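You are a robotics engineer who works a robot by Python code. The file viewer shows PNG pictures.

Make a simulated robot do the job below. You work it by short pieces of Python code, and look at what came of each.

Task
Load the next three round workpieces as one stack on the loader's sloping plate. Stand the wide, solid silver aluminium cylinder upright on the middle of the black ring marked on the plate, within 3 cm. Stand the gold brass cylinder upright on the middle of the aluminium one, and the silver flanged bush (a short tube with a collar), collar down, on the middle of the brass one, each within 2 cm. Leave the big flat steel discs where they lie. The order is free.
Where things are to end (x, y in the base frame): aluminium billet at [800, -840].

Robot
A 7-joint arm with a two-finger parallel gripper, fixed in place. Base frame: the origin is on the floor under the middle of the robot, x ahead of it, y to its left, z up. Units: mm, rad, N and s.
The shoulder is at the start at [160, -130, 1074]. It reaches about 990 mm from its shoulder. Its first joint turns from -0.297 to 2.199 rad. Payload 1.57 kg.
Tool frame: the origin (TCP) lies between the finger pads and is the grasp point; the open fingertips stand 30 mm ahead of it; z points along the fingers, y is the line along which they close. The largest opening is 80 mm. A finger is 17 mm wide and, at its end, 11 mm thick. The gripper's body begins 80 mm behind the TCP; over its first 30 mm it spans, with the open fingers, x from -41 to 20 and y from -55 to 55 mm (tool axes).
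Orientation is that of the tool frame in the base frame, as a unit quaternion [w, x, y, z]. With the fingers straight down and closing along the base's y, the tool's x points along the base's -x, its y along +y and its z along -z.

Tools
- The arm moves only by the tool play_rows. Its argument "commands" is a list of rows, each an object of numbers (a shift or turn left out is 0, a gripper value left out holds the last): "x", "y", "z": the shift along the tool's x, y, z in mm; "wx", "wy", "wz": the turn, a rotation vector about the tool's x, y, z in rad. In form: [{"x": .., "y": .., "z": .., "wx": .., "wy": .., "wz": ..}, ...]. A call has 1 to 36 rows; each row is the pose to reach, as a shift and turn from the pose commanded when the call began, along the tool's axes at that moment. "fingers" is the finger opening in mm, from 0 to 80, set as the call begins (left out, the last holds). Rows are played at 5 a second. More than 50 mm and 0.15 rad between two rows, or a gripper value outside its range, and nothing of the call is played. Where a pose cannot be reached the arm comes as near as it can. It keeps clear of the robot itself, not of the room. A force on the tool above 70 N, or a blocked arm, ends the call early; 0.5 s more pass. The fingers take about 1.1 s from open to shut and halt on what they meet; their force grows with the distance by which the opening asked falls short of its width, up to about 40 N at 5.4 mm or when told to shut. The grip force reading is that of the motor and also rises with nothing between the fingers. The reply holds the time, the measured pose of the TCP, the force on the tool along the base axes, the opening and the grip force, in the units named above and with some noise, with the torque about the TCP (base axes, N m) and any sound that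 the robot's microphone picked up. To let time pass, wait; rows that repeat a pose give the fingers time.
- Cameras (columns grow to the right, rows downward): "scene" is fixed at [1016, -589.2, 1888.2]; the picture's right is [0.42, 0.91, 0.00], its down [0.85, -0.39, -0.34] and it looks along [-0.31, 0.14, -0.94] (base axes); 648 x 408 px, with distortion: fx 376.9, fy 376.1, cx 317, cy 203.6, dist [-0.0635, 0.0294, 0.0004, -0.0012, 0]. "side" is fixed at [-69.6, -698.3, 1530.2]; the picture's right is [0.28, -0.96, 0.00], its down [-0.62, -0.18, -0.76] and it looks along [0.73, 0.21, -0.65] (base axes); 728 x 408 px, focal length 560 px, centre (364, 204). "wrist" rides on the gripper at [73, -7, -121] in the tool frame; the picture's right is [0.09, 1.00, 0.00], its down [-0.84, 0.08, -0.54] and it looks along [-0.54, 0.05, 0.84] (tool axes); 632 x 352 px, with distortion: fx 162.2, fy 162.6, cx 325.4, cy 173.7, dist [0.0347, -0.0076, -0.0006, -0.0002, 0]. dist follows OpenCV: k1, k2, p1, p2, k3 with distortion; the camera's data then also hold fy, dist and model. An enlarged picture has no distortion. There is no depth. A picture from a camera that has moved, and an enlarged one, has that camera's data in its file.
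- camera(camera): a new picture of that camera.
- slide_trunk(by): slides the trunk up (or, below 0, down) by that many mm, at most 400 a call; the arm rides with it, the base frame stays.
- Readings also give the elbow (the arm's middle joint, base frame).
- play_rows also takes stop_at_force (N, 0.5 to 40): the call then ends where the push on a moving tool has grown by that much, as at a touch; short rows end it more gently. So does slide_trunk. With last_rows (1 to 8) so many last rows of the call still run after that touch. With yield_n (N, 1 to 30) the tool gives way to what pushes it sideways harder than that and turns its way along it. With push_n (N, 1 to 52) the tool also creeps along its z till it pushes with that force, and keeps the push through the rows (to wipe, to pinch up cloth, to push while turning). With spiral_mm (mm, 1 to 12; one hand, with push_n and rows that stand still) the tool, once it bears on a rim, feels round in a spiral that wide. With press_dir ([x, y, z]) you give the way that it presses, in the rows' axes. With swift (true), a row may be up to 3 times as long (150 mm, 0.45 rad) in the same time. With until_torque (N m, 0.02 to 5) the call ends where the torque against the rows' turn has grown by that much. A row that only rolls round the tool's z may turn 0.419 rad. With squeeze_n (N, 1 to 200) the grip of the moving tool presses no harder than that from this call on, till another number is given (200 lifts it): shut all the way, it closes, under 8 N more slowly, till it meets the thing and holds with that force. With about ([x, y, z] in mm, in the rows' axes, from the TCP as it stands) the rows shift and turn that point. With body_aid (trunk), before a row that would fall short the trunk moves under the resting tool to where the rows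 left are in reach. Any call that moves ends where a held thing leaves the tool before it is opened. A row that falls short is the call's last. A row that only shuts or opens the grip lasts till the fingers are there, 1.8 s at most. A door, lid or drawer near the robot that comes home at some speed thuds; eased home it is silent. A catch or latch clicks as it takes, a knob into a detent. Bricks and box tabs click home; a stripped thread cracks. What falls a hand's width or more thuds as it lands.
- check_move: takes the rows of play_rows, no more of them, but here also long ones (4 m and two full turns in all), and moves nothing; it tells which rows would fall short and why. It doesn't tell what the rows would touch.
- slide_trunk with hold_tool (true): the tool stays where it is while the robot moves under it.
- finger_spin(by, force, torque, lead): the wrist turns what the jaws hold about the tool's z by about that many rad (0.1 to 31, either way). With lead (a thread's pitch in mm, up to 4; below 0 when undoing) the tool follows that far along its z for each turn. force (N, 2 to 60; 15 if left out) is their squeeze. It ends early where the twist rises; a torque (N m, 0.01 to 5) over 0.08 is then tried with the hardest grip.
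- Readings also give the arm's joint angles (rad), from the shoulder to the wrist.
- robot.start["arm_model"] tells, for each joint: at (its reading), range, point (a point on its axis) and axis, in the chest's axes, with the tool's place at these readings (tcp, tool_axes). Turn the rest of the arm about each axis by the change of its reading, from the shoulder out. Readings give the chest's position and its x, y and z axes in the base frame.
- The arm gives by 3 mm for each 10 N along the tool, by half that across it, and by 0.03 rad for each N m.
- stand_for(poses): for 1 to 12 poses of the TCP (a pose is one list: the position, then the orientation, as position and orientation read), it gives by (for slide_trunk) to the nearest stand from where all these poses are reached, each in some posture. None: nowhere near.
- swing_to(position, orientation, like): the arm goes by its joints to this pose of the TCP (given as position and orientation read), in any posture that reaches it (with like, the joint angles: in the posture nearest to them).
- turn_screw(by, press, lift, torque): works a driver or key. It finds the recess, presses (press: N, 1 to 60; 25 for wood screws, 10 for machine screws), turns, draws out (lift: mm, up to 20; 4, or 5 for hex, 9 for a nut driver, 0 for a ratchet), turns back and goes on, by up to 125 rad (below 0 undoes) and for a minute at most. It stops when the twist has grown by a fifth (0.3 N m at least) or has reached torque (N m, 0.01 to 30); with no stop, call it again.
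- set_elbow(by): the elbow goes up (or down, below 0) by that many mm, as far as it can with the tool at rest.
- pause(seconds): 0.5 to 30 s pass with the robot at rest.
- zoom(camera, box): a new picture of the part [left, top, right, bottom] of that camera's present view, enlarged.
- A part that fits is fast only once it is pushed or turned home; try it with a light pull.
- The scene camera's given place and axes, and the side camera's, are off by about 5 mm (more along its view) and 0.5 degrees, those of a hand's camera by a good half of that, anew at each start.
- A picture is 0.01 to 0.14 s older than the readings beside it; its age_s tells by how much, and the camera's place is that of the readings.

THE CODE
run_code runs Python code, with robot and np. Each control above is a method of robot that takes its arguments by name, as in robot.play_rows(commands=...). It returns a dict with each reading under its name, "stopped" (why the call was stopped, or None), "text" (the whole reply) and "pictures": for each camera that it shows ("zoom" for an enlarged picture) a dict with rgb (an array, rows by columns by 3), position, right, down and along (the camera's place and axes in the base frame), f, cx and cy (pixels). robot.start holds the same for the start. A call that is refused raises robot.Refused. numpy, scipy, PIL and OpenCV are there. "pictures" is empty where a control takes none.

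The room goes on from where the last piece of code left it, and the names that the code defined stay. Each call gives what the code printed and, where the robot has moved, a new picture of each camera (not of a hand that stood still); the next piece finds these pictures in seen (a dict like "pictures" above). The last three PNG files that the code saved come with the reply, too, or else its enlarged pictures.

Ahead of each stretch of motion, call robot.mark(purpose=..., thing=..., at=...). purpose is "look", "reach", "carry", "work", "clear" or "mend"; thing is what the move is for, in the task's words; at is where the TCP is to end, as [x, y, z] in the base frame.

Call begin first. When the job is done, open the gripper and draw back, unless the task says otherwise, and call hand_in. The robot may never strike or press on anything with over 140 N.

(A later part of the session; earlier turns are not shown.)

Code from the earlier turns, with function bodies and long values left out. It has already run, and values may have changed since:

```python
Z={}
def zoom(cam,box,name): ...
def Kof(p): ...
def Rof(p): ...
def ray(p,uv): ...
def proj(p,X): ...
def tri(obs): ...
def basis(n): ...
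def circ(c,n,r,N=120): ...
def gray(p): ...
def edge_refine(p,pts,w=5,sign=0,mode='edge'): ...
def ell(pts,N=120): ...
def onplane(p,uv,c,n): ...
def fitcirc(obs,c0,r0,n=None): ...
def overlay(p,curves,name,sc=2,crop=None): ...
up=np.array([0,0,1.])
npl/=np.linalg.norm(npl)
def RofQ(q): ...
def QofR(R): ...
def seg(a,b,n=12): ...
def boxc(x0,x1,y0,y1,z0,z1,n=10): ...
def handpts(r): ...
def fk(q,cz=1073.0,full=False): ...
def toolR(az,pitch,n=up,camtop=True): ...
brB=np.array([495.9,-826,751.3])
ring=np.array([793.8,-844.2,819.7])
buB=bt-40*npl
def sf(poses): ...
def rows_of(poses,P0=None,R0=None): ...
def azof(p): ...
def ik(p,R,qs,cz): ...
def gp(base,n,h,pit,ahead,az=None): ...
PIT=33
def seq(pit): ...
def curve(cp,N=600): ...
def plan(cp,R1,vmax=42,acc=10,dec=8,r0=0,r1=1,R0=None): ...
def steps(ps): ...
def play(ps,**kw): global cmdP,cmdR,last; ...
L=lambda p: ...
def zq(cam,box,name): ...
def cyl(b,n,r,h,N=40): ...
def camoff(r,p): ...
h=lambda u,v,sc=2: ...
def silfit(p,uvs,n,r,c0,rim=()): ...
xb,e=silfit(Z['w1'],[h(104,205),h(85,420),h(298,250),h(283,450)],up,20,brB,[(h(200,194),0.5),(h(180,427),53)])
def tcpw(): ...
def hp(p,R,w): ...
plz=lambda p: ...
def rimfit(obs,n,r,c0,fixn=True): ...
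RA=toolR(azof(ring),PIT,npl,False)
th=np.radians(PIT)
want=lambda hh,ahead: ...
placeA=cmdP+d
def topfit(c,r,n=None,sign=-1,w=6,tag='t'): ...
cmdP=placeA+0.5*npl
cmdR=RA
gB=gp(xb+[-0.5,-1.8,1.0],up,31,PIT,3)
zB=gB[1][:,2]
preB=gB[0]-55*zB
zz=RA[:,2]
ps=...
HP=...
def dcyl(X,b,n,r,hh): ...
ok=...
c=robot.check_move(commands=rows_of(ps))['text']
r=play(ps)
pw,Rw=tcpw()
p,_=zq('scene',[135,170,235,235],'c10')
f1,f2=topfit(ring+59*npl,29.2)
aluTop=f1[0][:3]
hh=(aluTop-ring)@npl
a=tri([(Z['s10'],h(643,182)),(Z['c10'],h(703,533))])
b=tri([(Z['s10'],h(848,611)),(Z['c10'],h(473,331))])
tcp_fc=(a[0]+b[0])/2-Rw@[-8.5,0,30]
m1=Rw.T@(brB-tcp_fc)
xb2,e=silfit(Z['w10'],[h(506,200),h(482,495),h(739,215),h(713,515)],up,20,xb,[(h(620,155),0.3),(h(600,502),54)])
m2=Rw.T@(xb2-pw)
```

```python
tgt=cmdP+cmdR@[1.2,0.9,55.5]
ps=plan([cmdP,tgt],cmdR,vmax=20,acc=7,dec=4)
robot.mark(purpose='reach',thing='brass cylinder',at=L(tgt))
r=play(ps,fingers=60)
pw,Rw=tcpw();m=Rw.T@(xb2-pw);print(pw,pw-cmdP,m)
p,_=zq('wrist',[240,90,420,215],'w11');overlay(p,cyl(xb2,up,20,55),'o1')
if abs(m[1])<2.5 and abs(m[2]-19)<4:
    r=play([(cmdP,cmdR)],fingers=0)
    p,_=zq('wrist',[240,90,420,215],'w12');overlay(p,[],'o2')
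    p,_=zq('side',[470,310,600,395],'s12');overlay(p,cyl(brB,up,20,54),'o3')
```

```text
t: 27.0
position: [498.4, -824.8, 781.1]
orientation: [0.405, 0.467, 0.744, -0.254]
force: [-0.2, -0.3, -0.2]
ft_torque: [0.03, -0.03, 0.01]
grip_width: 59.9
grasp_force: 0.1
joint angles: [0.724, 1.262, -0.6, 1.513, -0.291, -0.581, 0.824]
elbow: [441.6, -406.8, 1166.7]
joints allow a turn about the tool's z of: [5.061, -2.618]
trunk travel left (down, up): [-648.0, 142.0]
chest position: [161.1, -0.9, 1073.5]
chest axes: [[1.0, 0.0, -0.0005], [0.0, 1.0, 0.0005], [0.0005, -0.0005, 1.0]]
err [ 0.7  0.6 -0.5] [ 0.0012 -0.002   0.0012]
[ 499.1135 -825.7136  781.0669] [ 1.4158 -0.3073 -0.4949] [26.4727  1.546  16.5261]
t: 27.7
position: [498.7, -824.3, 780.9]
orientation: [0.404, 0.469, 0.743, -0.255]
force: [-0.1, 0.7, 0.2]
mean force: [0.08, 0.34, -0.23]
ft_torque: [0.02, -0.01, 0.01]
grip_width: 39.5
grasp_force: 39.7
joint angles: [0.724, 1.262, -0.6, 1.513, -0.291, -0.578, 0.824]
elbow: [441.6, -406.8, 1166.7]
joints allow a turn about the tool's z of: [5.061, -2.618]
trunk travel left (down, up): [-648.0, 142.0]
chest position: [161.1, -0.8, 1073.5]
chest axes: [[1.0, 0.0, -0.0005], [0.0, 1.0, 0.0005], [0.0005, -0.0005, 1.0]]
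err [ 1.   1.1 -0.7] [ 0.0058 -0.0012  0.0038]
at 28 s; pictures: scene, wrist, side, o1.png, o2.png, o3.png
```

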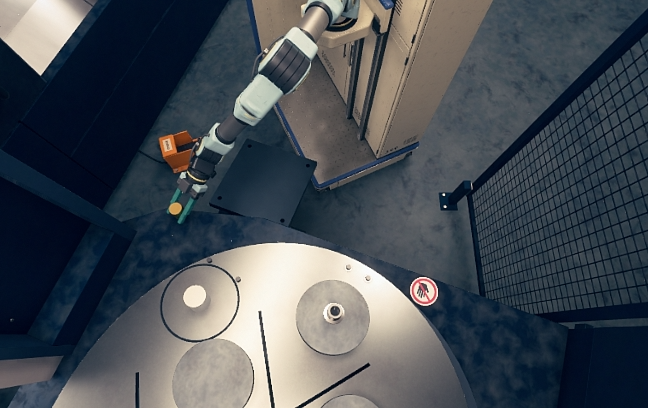

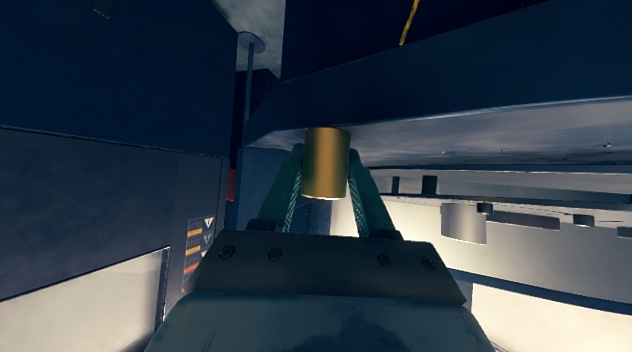

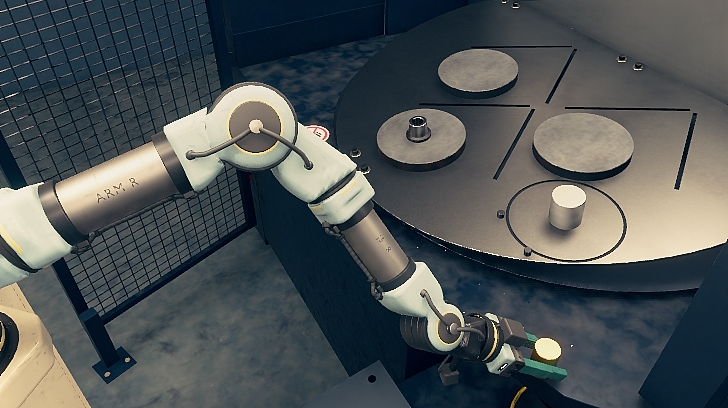

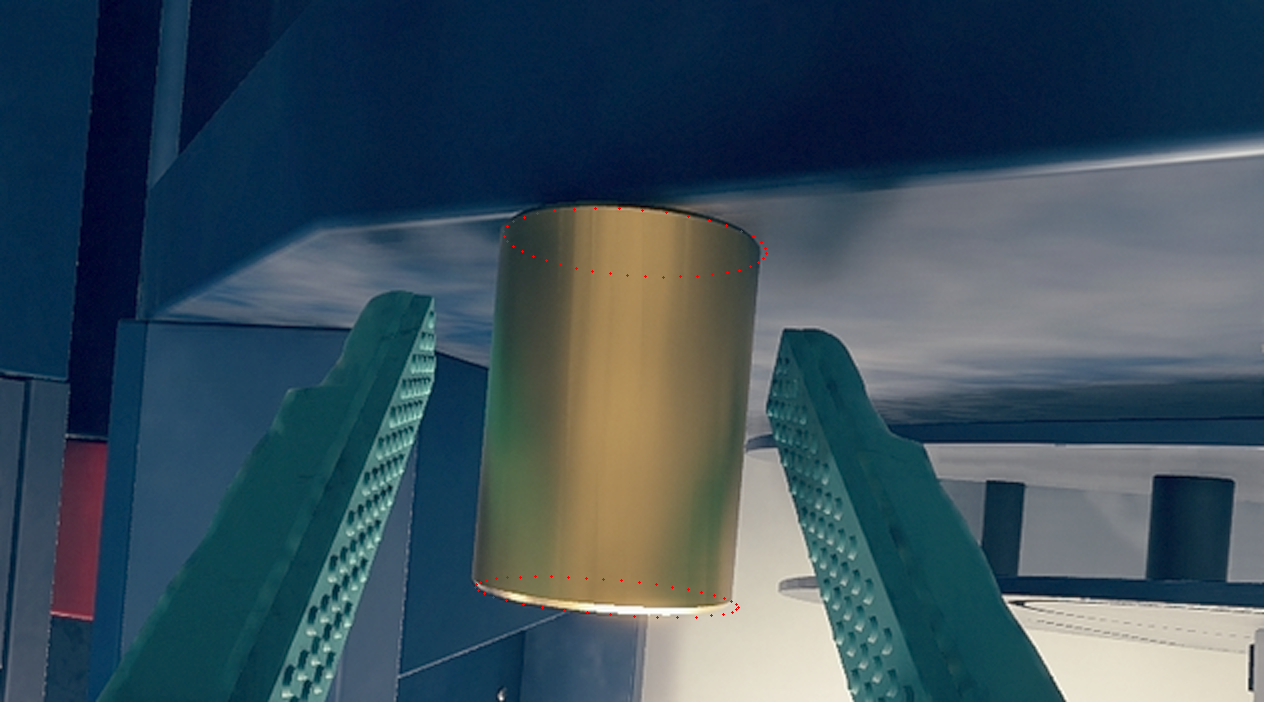

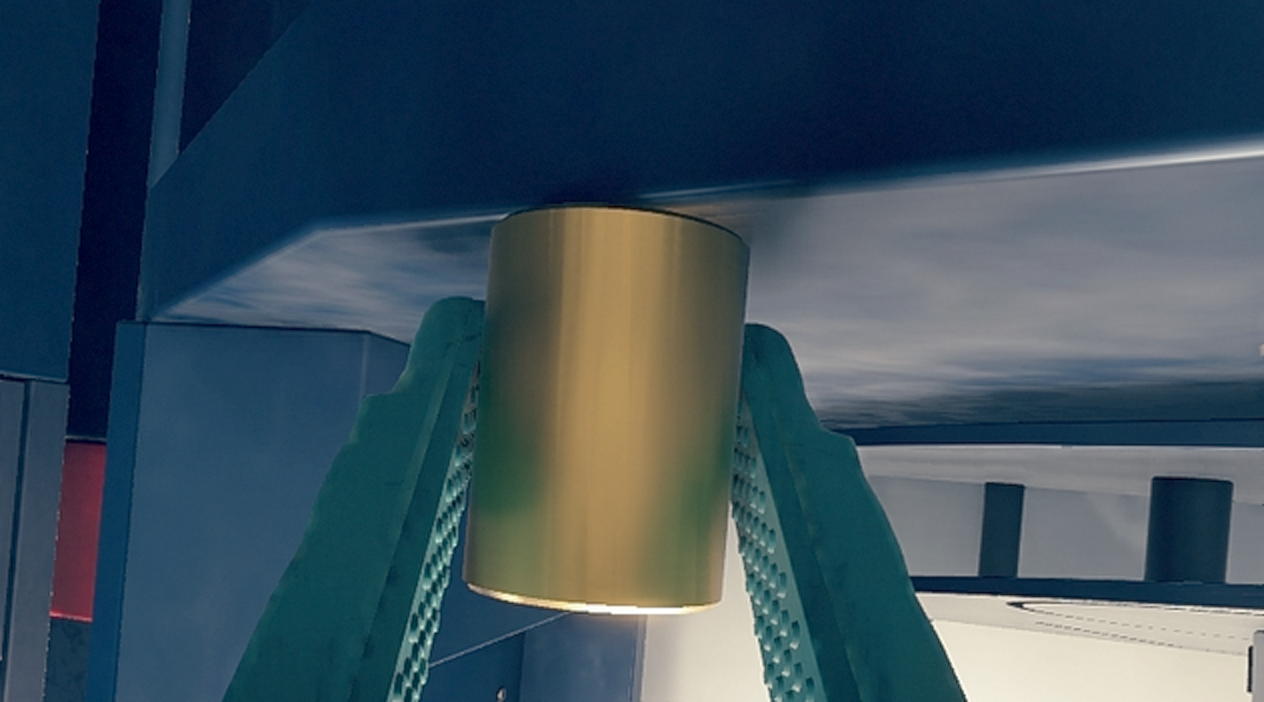

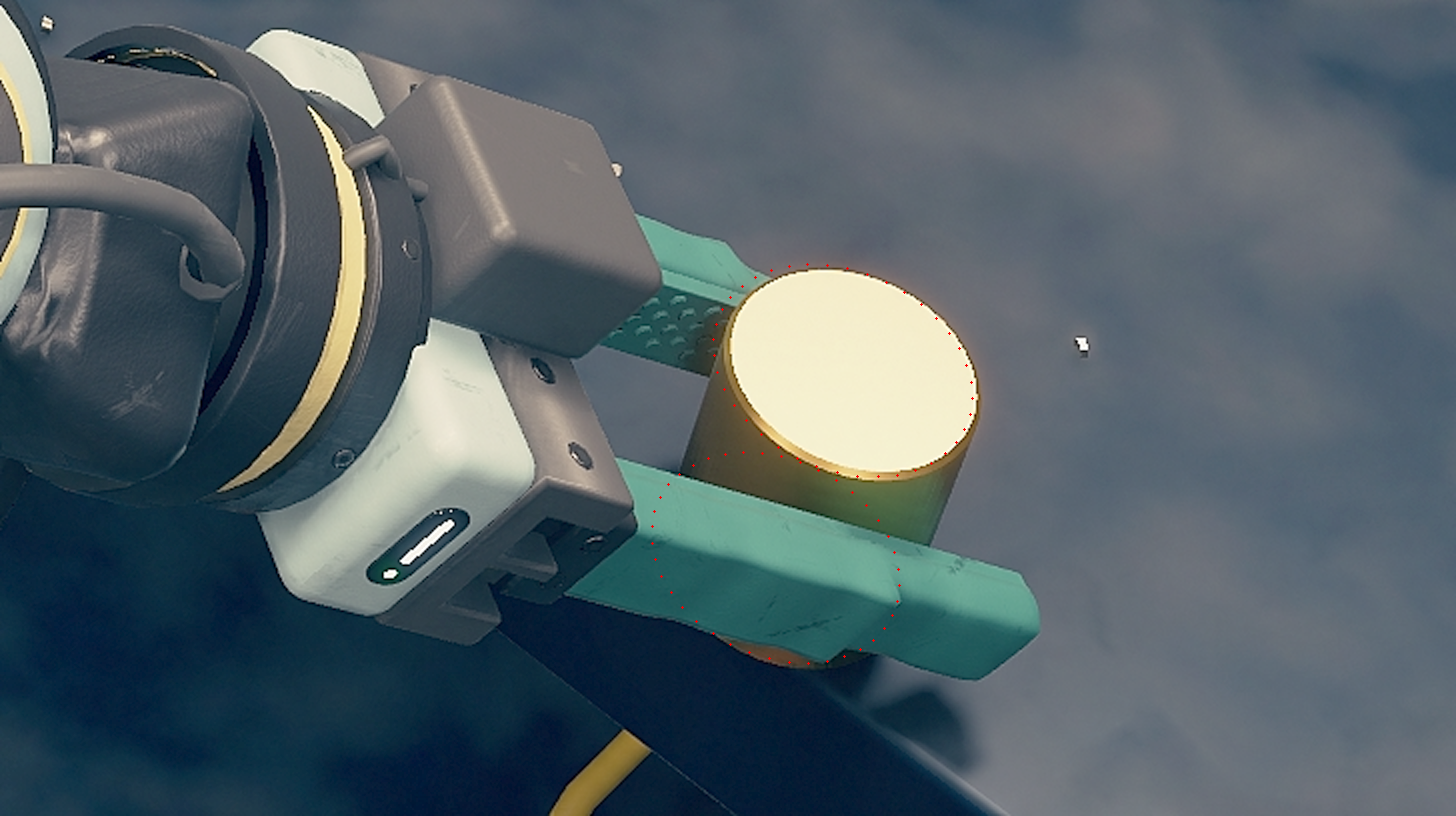

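```python
uph=np.cross(RA[:,1],npl);uph*=np.sign(uph[2]);print(uph)
obB=np.array([26.5,0,18.]);placeB=placeA+59.9*npl+RA@(np.array([26.3,0,20])-obB)+1.5*uph
dirB=(placeB-cmdP)*[1,1,0];dirB/=np.linalg.norm(dirB)
l1=cmdP+25*up+14*dirB
ps=plan([cmdP,cmdP+12*up,l1],cmdR,vmax=14,acc=5,dec=5);print(steps(ps))
robot.mark(purpose='carry',thing='brass cylinder',at=L(placeB))
r=play(ps)
p,_=zq('wrist',[240,90,420,215],'w13');overlay(p,[],'o1')
```

```text
[ 0.6579 -0.7411  0.134 ]
(5, np.float64(10.510344624299933), 0.0)
t: 29.1
position: [513.6, -824.3, 807.4]
orientation: [0.403, 0.468, 0.745, -0.254]
force: [-0.6, -0.4, -5.7]
ft_torque: [0.0, 0.0, 0.02]
grip_width: 39.8
grasp_force: 39.9
joint angles: [0.712, 1.206, -0.59, 1.517, -0.318, -0.527, 0.829]
elbow: [441.0, -400.1, 1184.9]
joints allow a turn about the tool's z of: [5.061, -2.967]
trunk travel left (down, up): [-648.0, 142.0]
chest position: [161.3, -1.1, 1073.4]
chest axes: [[1.0, 0.0, -0.0006], [0.0, 1.0, 0.0007], [0.0006, -0.0007, 1.0]]
err [1.9 1.5 0.8] [0.0034 0.0023 0.0007]
at 29 s; pictures: scene, wrist, side, o1.png
```

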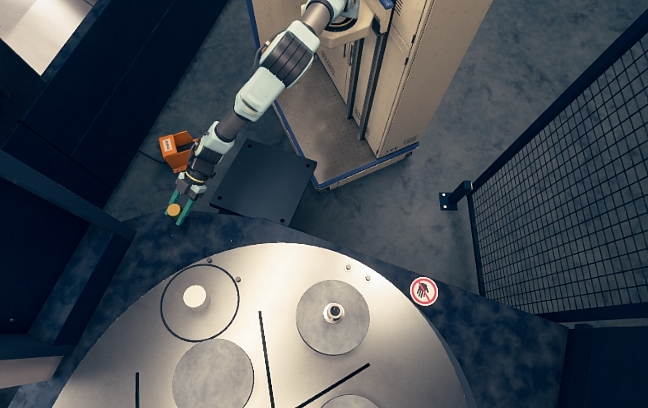

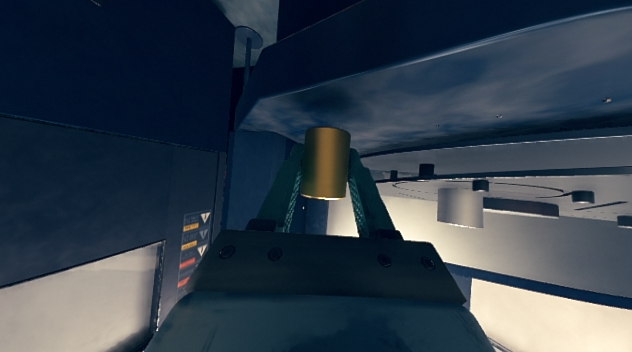

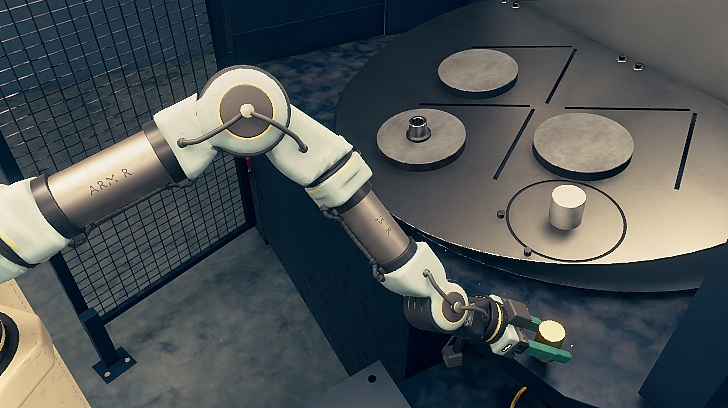

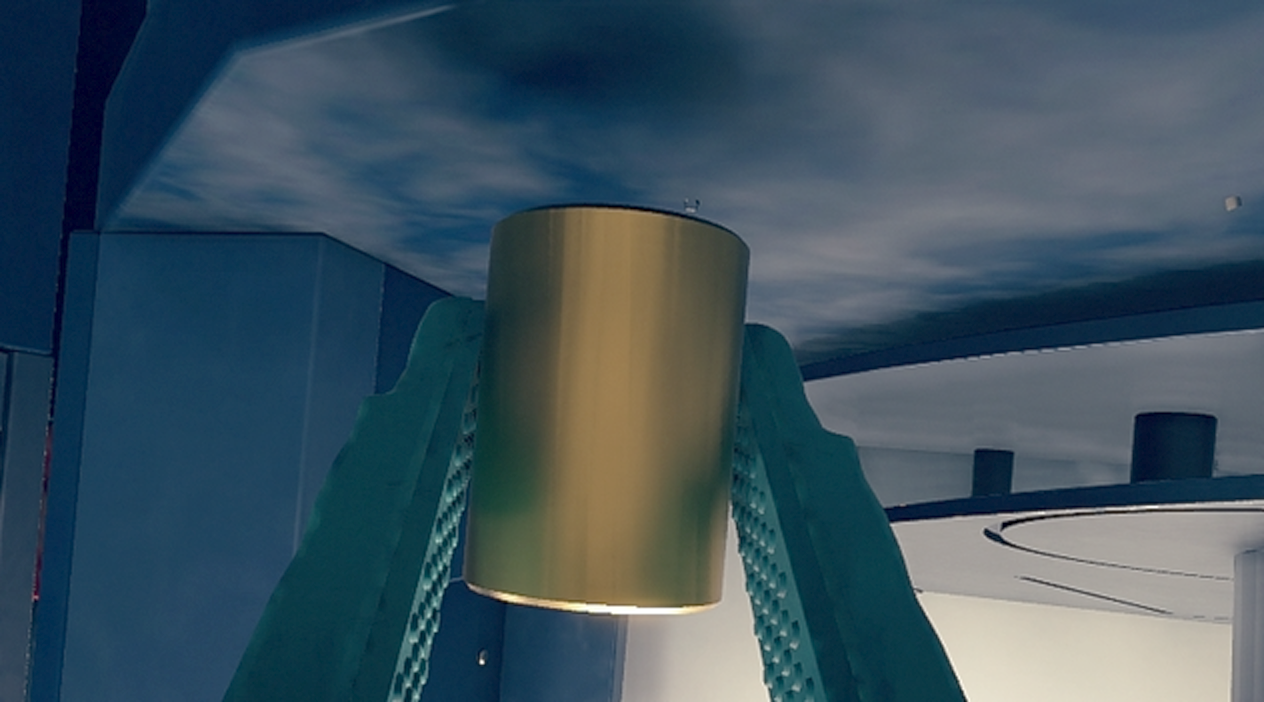

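```python
hov=placeB+10*npl
ps=plan([cmdP,cmdP+55*up+35*dirB,hov+12*up-130*dirB,hov+22*npl-25*dirB,hov],RA,vmax=28,acc=6,dec=4,r0=0.05,r1=0.85)
HPc=np.vstack([boxc(-8.5,8.5,20,35,-80,30,23),boxc(-8.5,8.5,-35,-20,-80,30,23),boxc(-41,20,-55,55,-110,-80),boxc(60,95,-23,9,-162,-130),[[82,-22,-117],[82,8,-117]],circ(obB,[np.cos(th),0,np.sin(th)],20,24)])
o=[]
for p,R in ps:
    X=HPc@R.T+p;o.append((round(p[0]),round(dcyl(X,aluTop-59.4*npl,npl,30,59.4)),round((X[:,2]-plz(X.T)).min())))
c=robot.check_move(commands=rows_of(ps+[(placeB-4*npl,RA)]))['text'];print(o,steps(ps),c)
if c.startswith('every') and min(a[1] for a in o)>8 and min(a[2] for a in o if a[0]>590)>35:
    r=play(ps)
    pw,Rw=tcpw();print(pw,pw-cmdP)
    f1,f2=topfit(aluTop+65*npl,19.3);print(f1,f2)
    tc=f1[0][:3];hh=(tc-aluTop)@npl;lat=tc-aluTop-hh*npl;print('height of top',hh,'off middle: uphill',lat@uph,'tool y',lat@RA[:,1])
    overlay(Z['tscene'],[circ(tc,npl,f1[0][3],40)],'o1');overlay(Z['tside'],[circ(tc,npl,f1[0][3],40)],'o2')
    p,_=zq('wrist',[240,90,420,215],'w14');overlay(p,[],'o3')
```

```text
[(513, 205, -18), (518, 200, -12), (527, 190, -1), (539, 176, 13), (557, 157, 28), (578, 134, 44), (600, 111, 57), (624, 90, 68), (648, 70, 77), (673, 52, 84), (699, 40, 89), (723, 32, 91), (743, 29, 90), (760, 26, 86), (772, 21, 81), (781, 16, 77), (785, 13, 73), (787, 11, 71)] (18, np.float64(26.786534886639974), 0.039531327193575064) every row is in reach
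t: 33.2
position: [790.2, -832.4, 920.3]
orientation: [0.487, 0.347, 0.771, -0.22]
force: [-0.1, 0.6, -6.9]
ft_torque: [0.01, 0.01, 0.01]
grip_width: 39.8
grasp_force: 39.5
joint angles: [0.831, 1.314, -0.03, 0.703, -0.908, -0.007, 0.934]
elbow: [429.8, -426.5, 1137.8]
joints allow a turn about the tool's z of: [5.76, -5.76]
trunk travel left (down, up): [-648.0, 142.0]
chest position: [161.4, -1.1, 1073.3]
chest axes: [[1.0, 0.0, -0.0008], [0.0, 1.0, 0.0008], [0.0008, -0.0008, 1.0]]
err [ 3.3  1.1 -1.4] [ 0.0022  0.002  -0.0003]
[ 789.891  -832.1107  920.5149] [ 2.9879  1.4323 -1.1392]
(array([ 784.5399, -833.842 ,  942.9946,   19.1242]), np.float64(0.17173698169122353)) (array([ 784.4784, -833.9592,  942.7491,   19.1873,   -0.1088,    0.081 ]), np.float64(0.16176956493463557))
height of top 64.65192127878576 off middle: uphill 3.4390056273703755 tool y 1.349881005434403
at 33 s; pictures: scene, wrist, side, o1.png, o2.png, o3.png
```

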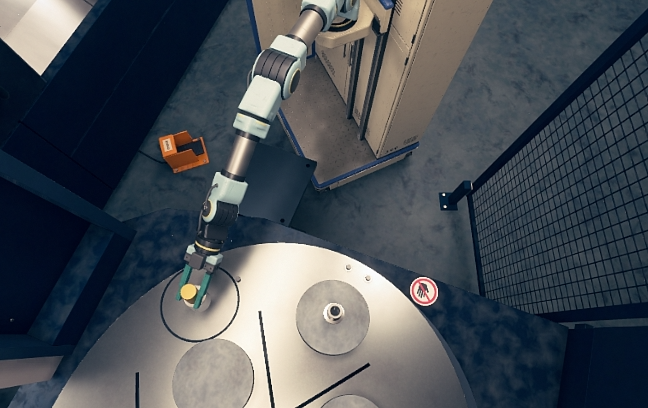

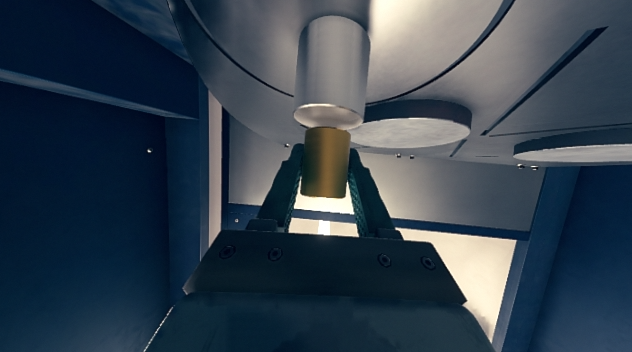

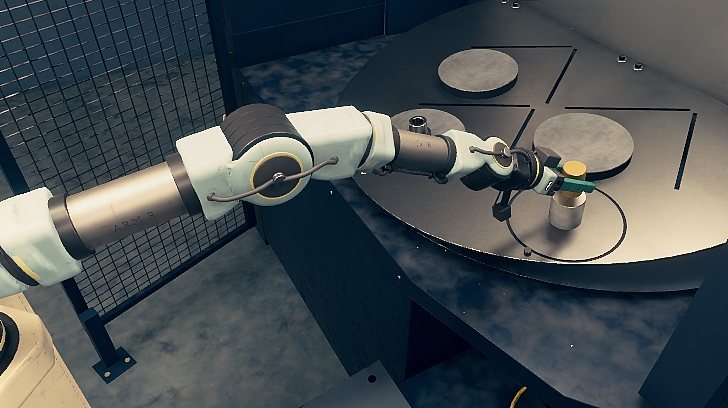

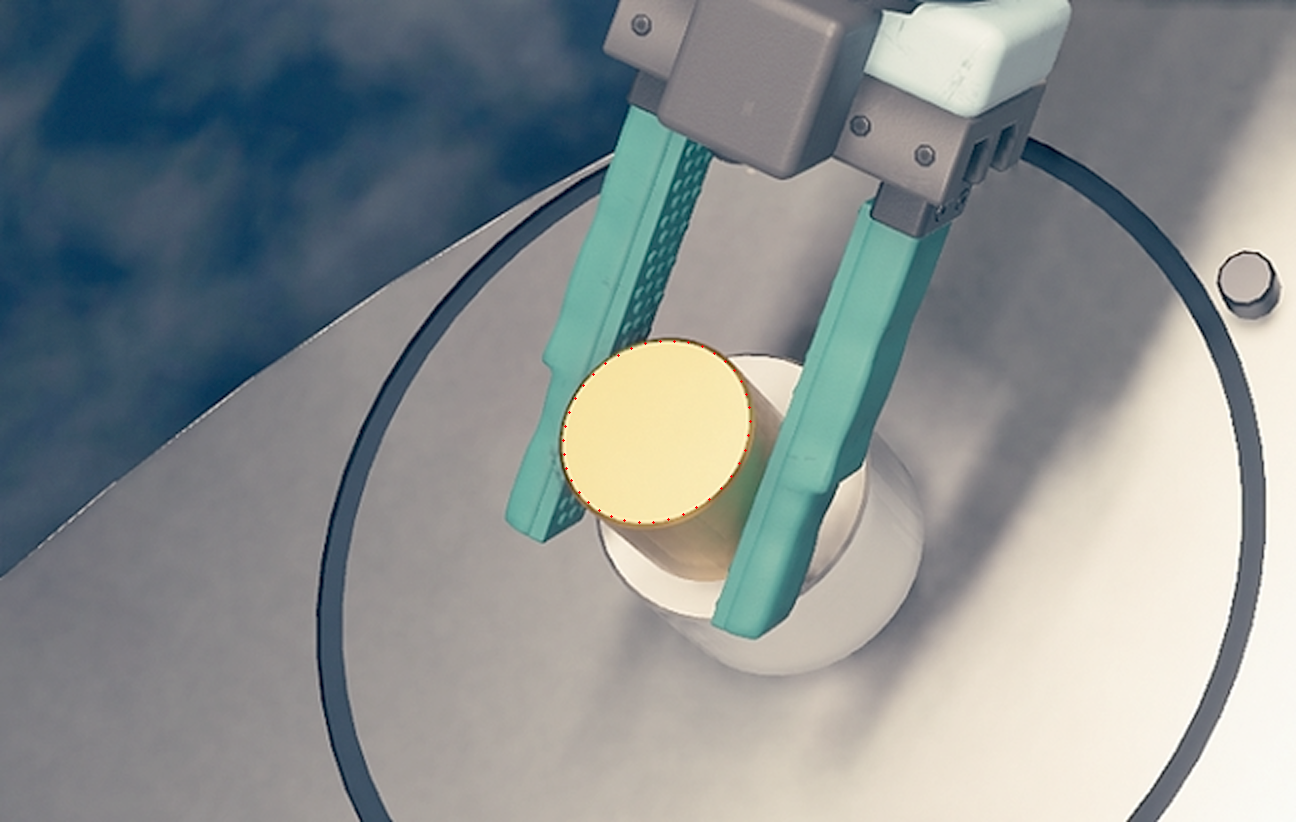

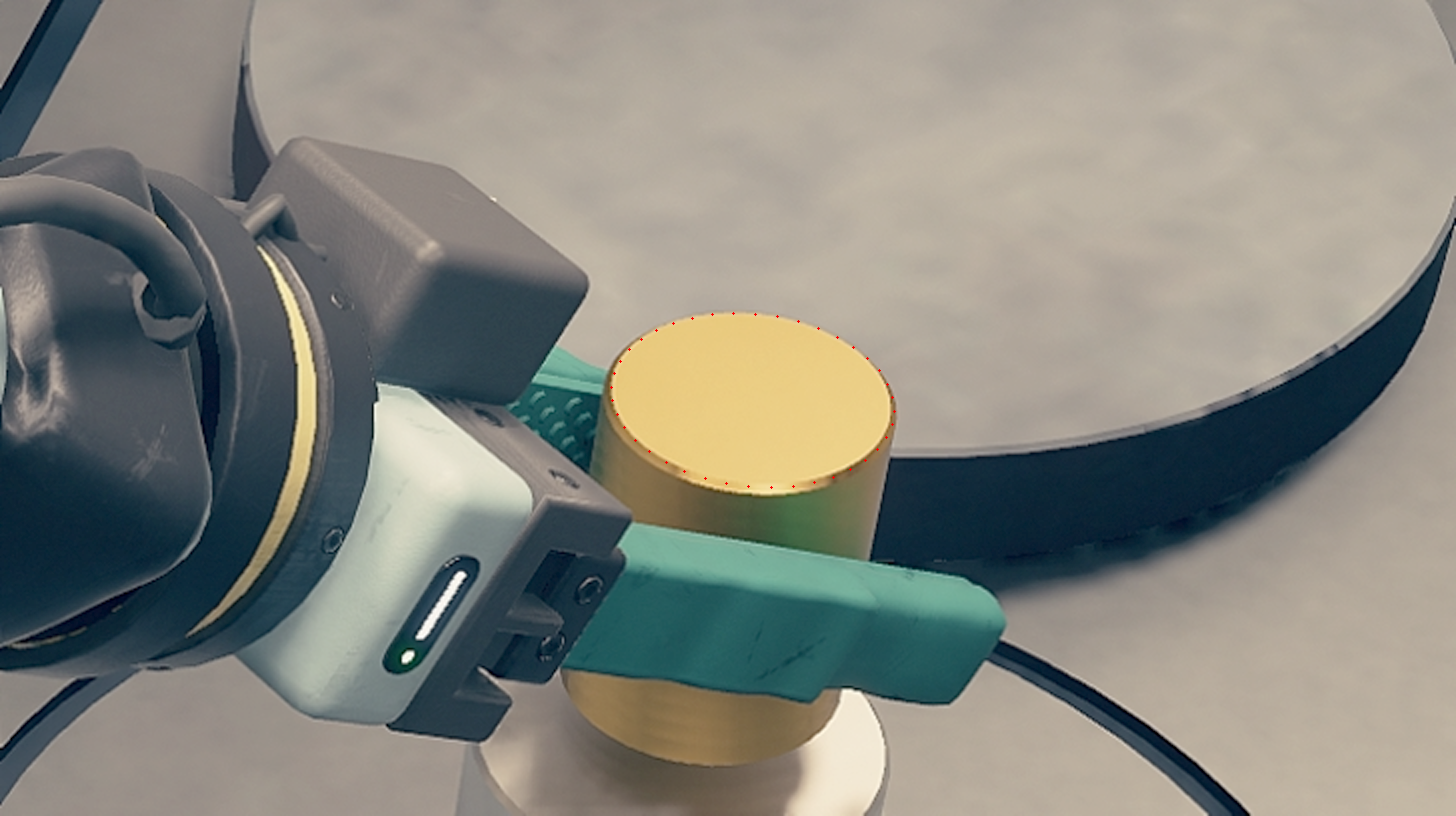

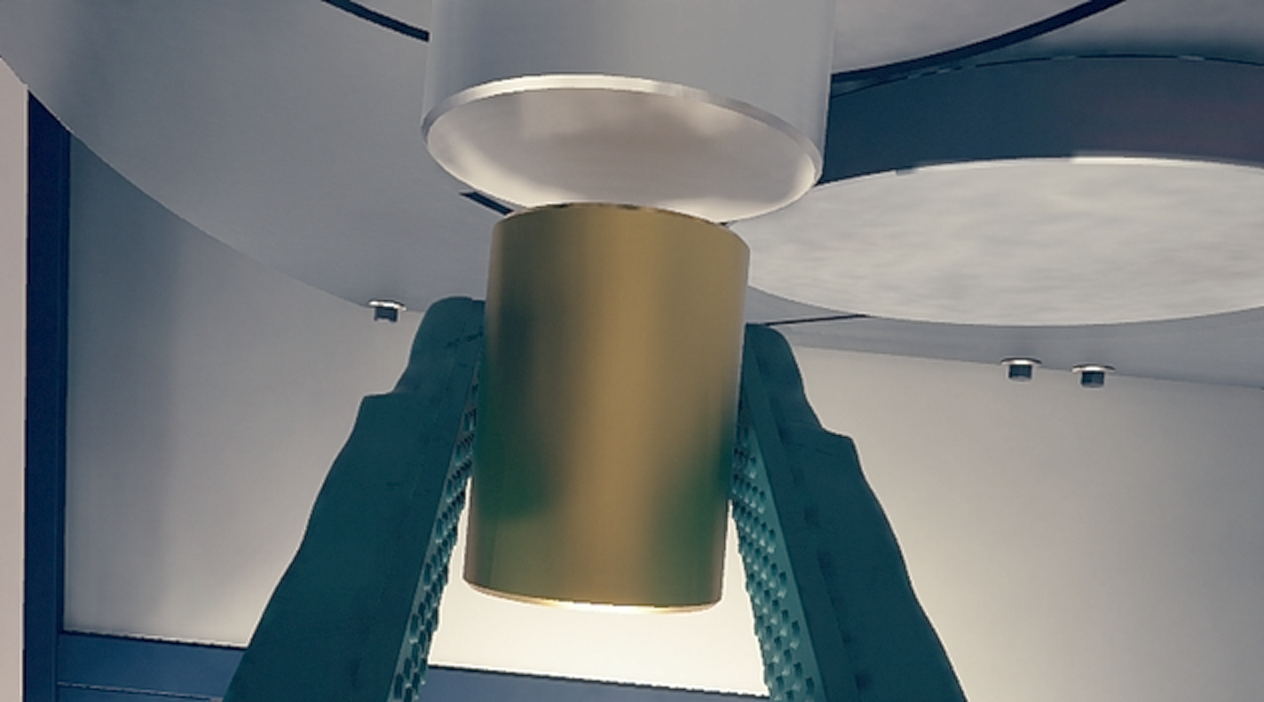

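```python
corr=-1.8*uph-0.8*RA[:,1];h0=cmdP.copy();m0=np.array(last['position'])
ks=(3,5.5,7.5,9,10,11,12,13,14)
r=play([(h0-k*npl+corr*min(1,k/5.5),RA) for k in ks],stop_at_force=5.5)
went=(m0-np.array(r['position']))@npl;print('went',went)
if r['stopped']: cmdP=h0+corr-went*npl;cmdR=RA
f1,f2=topfit(aluTop+55*npl,19.3);print(f1,f2)
tc=f1[0][:3];hh=(tc-aluTop)@npl;lat=tc-aluTop-hh*npl;print('height of top',hh,'off middle: uphill',lat@uph,'tool y',lat@RA[:,1])
p,_=zq('wrist',[240,90,420,215],'w15');overlay(p,[],'o3')
```

```text
t: 35.5
position: [787.8, -832.0, 910.6]
orientation: [0.49, 0.347, 0.77, -0.218]
force: [0.9, 0.8, -3.0]
ft_torque: [0.05, -0.11, 0.01]
grip_width: 39.8
grasp_force: 40.1
joint angles: [0.812, 1.326, -0.093, 0.709, -0.867, -0.04, 0.956]
elbow: [432.9, -423.8, 1133.0]
joints allow a turn about the tool's z of: [5.76, -5.76]
trunk travel left (down, up): [-648.0, 142.0]
chest position: [161.3, -1.0, 1073.3]
chest axes: [[1.0, 0.0, -0.0007], [0.0, 1.0, 0.0006], [0.0007, -0.0006, 1.0]]
stopped in row 9: the force on the tool changed by as much as was asked; the commanded pose now lies on the row's line, as far along as the tool got
STOPPED stopped in row 9: the force on the tool changed by as much as was asked; the commanded pose now lies on the row's line, as far along as the tool got
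err [1.4 2.1 3.1] [-0.0026 -0.0023  0.0037]
went 9.359050750022726
(array([ 782.8788, -833.2549,  933.098 ,   19.1409]), np.float64(0.19685113695644318)) (array([ 782.7884, -833.3939,  932.7497,   19.2013,   -0.1222,    0.0817]), np.float64(0.16281637757636602))
height of top 55.05122066013589 off middle: uphill 0.5847153671888486 tool y 0.49850999394959034
at 36 s; pictures: scene, wrist, side, o3.png
```

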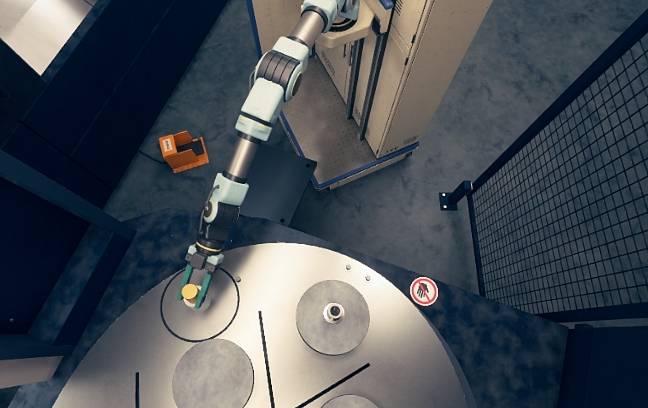

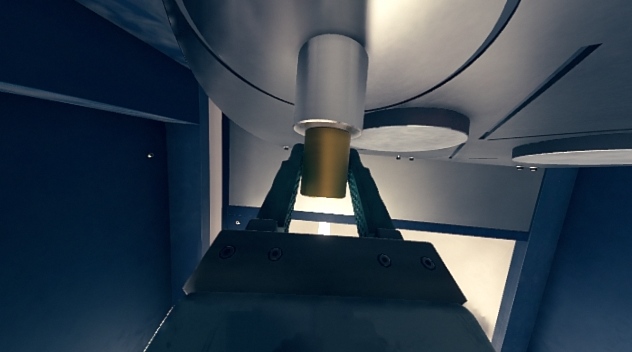

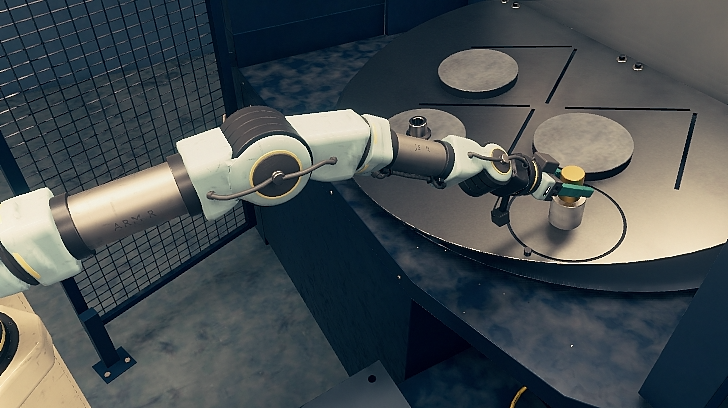

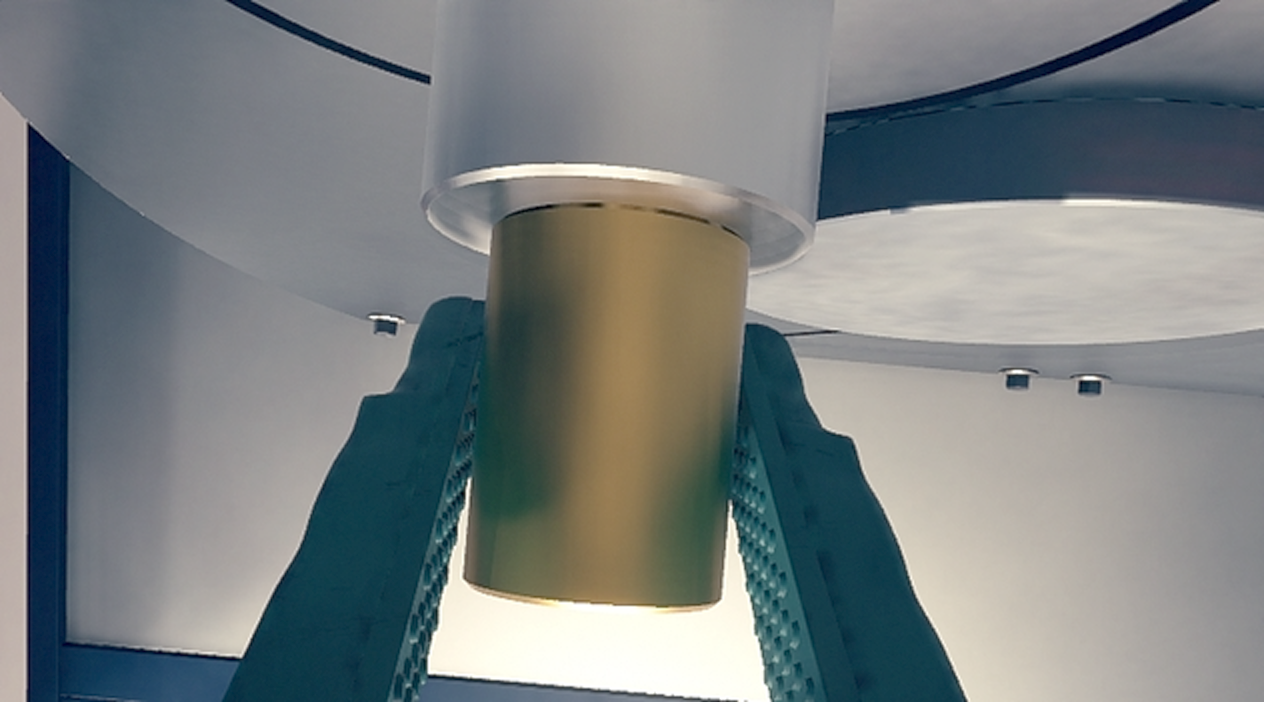

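```python
offc=(tc-55*npl-RA@obB)-cmdP;print('fixed-cam minus cmd',offc)
PC=29
gC=gp(buB-offc,npl,31.5,PC,2);zC=gC[1][:,2];preC=gC[0]-60*zC
ps=plan([cmdP,cmdP-60*zz,cmdP-115*zz+12*RA[:,1],preC-70*zC-35*gC[1][:,1],preC],gC[1],vmax=40,acc=7,dec=7,r0=0.22,r1=0.88)
o=[]
for p,R in ps:
    X=HP@R.T+p;o.append((round(dcyl(X,aluTop-59.4*npl,npl,30,59.4)),round(dcyl(X,aluTop,npl,20,55)),round(dcyl(X,buB,npl,28,40)),round((X[:,2]-plz(X.T)).min()-25)))
c=robot.check_move(commands=rows_of(ps+[gC]))['text'];print(o,steps(ps),c)
if c.startswith('every') and np.min(o)>12:
    robot.mark(purpose='clear',thing='brass cylinder',at=L(cmdP))
    r=play([(cmdP,cmdR)],fingers=72)
    assert r['grip_width']>69
    robot.mark(purpose='reach',thing='flanged bush',at=L(gC[0]))
    r=play(ps)
    pw,Rw=tcpw();print(pw,pw-cmdP)
    f1,f2=topfit(aluTop+55*npl,19.3);print(f1,f2)
    brTop=f1[0][:3];hh=(brTop-aluTop)@npl;lat=brTop-aluTop-hh*npl;print('height of top',hh,'off middle: uphill',lat@uph,'tool y',lat@RA[:,1])
    p,_=zq('wrist',[240,85,420,190],'w16');overlay(p,hp(pw,Rw,72),'o1')
    p,_=zq('side',[335,80,457,148],'s16');overlay(p,cyl(buB,npl,20,40)[1:],'o2')
    p,_=zq('scene',[280,265,388,333],'c16');overlay(p,cyl(buB,npl,20,40)[1:],'o3')
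```

```text
fixed-cam minus cmd [-1.4681 -1.3884 -1.8937]
[(17, 17, 276, 48), (20, 17, 276, 53), (28, 16, 276, 62), (41, 16, 274, 74), (55, 26, 260, 86), (70, 46, 231, 92), (86, 67, 196, 93), (108, 96, 161, 91), (135, 129, 128, 88), (165, 164, 98, 84), (198, 200, 72, 78), (228, 234, 54, 70), (253, 260, 42, 62), (270, 279, 32, 54), (280, 290, 27, 48), (285, 295, 24, 43), (287, 297, 21, 42)] (17, np.float64(38.85102453797273), 0.06704707312189825) every row is in reach
t: 36.2
position: [786.9, -833.4, 911.7]
orientation: [0.49, 0.345, 0.77, -0.221]
force: [0.4, 0.5, 0.4]
mean force: [-0.11, 0.01, -0.45]
ft_torque: [-0.02, 0.03, 0.0]
grip_width: 71.7
grasp_force: 0.0
joint angles: [0.808, 1.332, -0.105, 0.702, -0.864, -0.04, 0.956]
elbow: [433.8, -424.1, 1131.5]
joints allow a turn about the tool's z of: [5.76, -5.76]
trunk travel left (down, up): [-648.0, 142.0]
chest position: [161.2, -0.9, 1073.4]
chest axes: [[1.0, 0.0, -0.0006], [0.0, 1.0, 0.0006], [0.0006, -0.0006, 1.0]]
err [ 0.9  0.3 -0.4] [ 0.0001 -0.0052 -0.0023]
t: 40.1
position: [929.6, -489.5, 882.6]
orientation: [0.539, 0.173, 0.811, -0.146]
force: [0.3, 0.4, 0.1]
ft_torque: [0.03, -0.01, 0.03]
grip_width: 71.7
grasp_force: 0.0
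joint angles: [0.072, 1.223, -0.634, 1.323, -0.183, -0.499, 0.71]
elbow: [548.5, -181.1, 1178.6]
joints allow a turn about the tool's z of: [5.236, -3.142]
trunk travel left (down, up): [-648.0, 142.0]
chest position: [160.2, 0.5, 1071.0]
chest axes: [[1.0, 0.0001, -0.0007], [-0.0001, 1.0, 0.0001], [0.0007, -0.0001, 1.0]]
err [ 3.6  2.2 -2.1] [0.0018 0.0041 0.0023]
[ 927.9337 -489.7565  882.8982] [ 1.947   1.9191 -1.7577]
(array([ 782.3609, -833.462 ,  932.9173,   19.1638]), np.float64(0.2644291670564147)) (array([ 782.2438, -833.5635,  932.5131,   19.1934,   -0.1344,    0.0984]), np.float64(0.21197052821418616))
height of top 54.897361645400224 off middle: uphill 0.37327162700574695 tool y -0.026223482314425582
at 40 s; pictures: scene, wrist, side, o1.png, o2.png, o3.png
```

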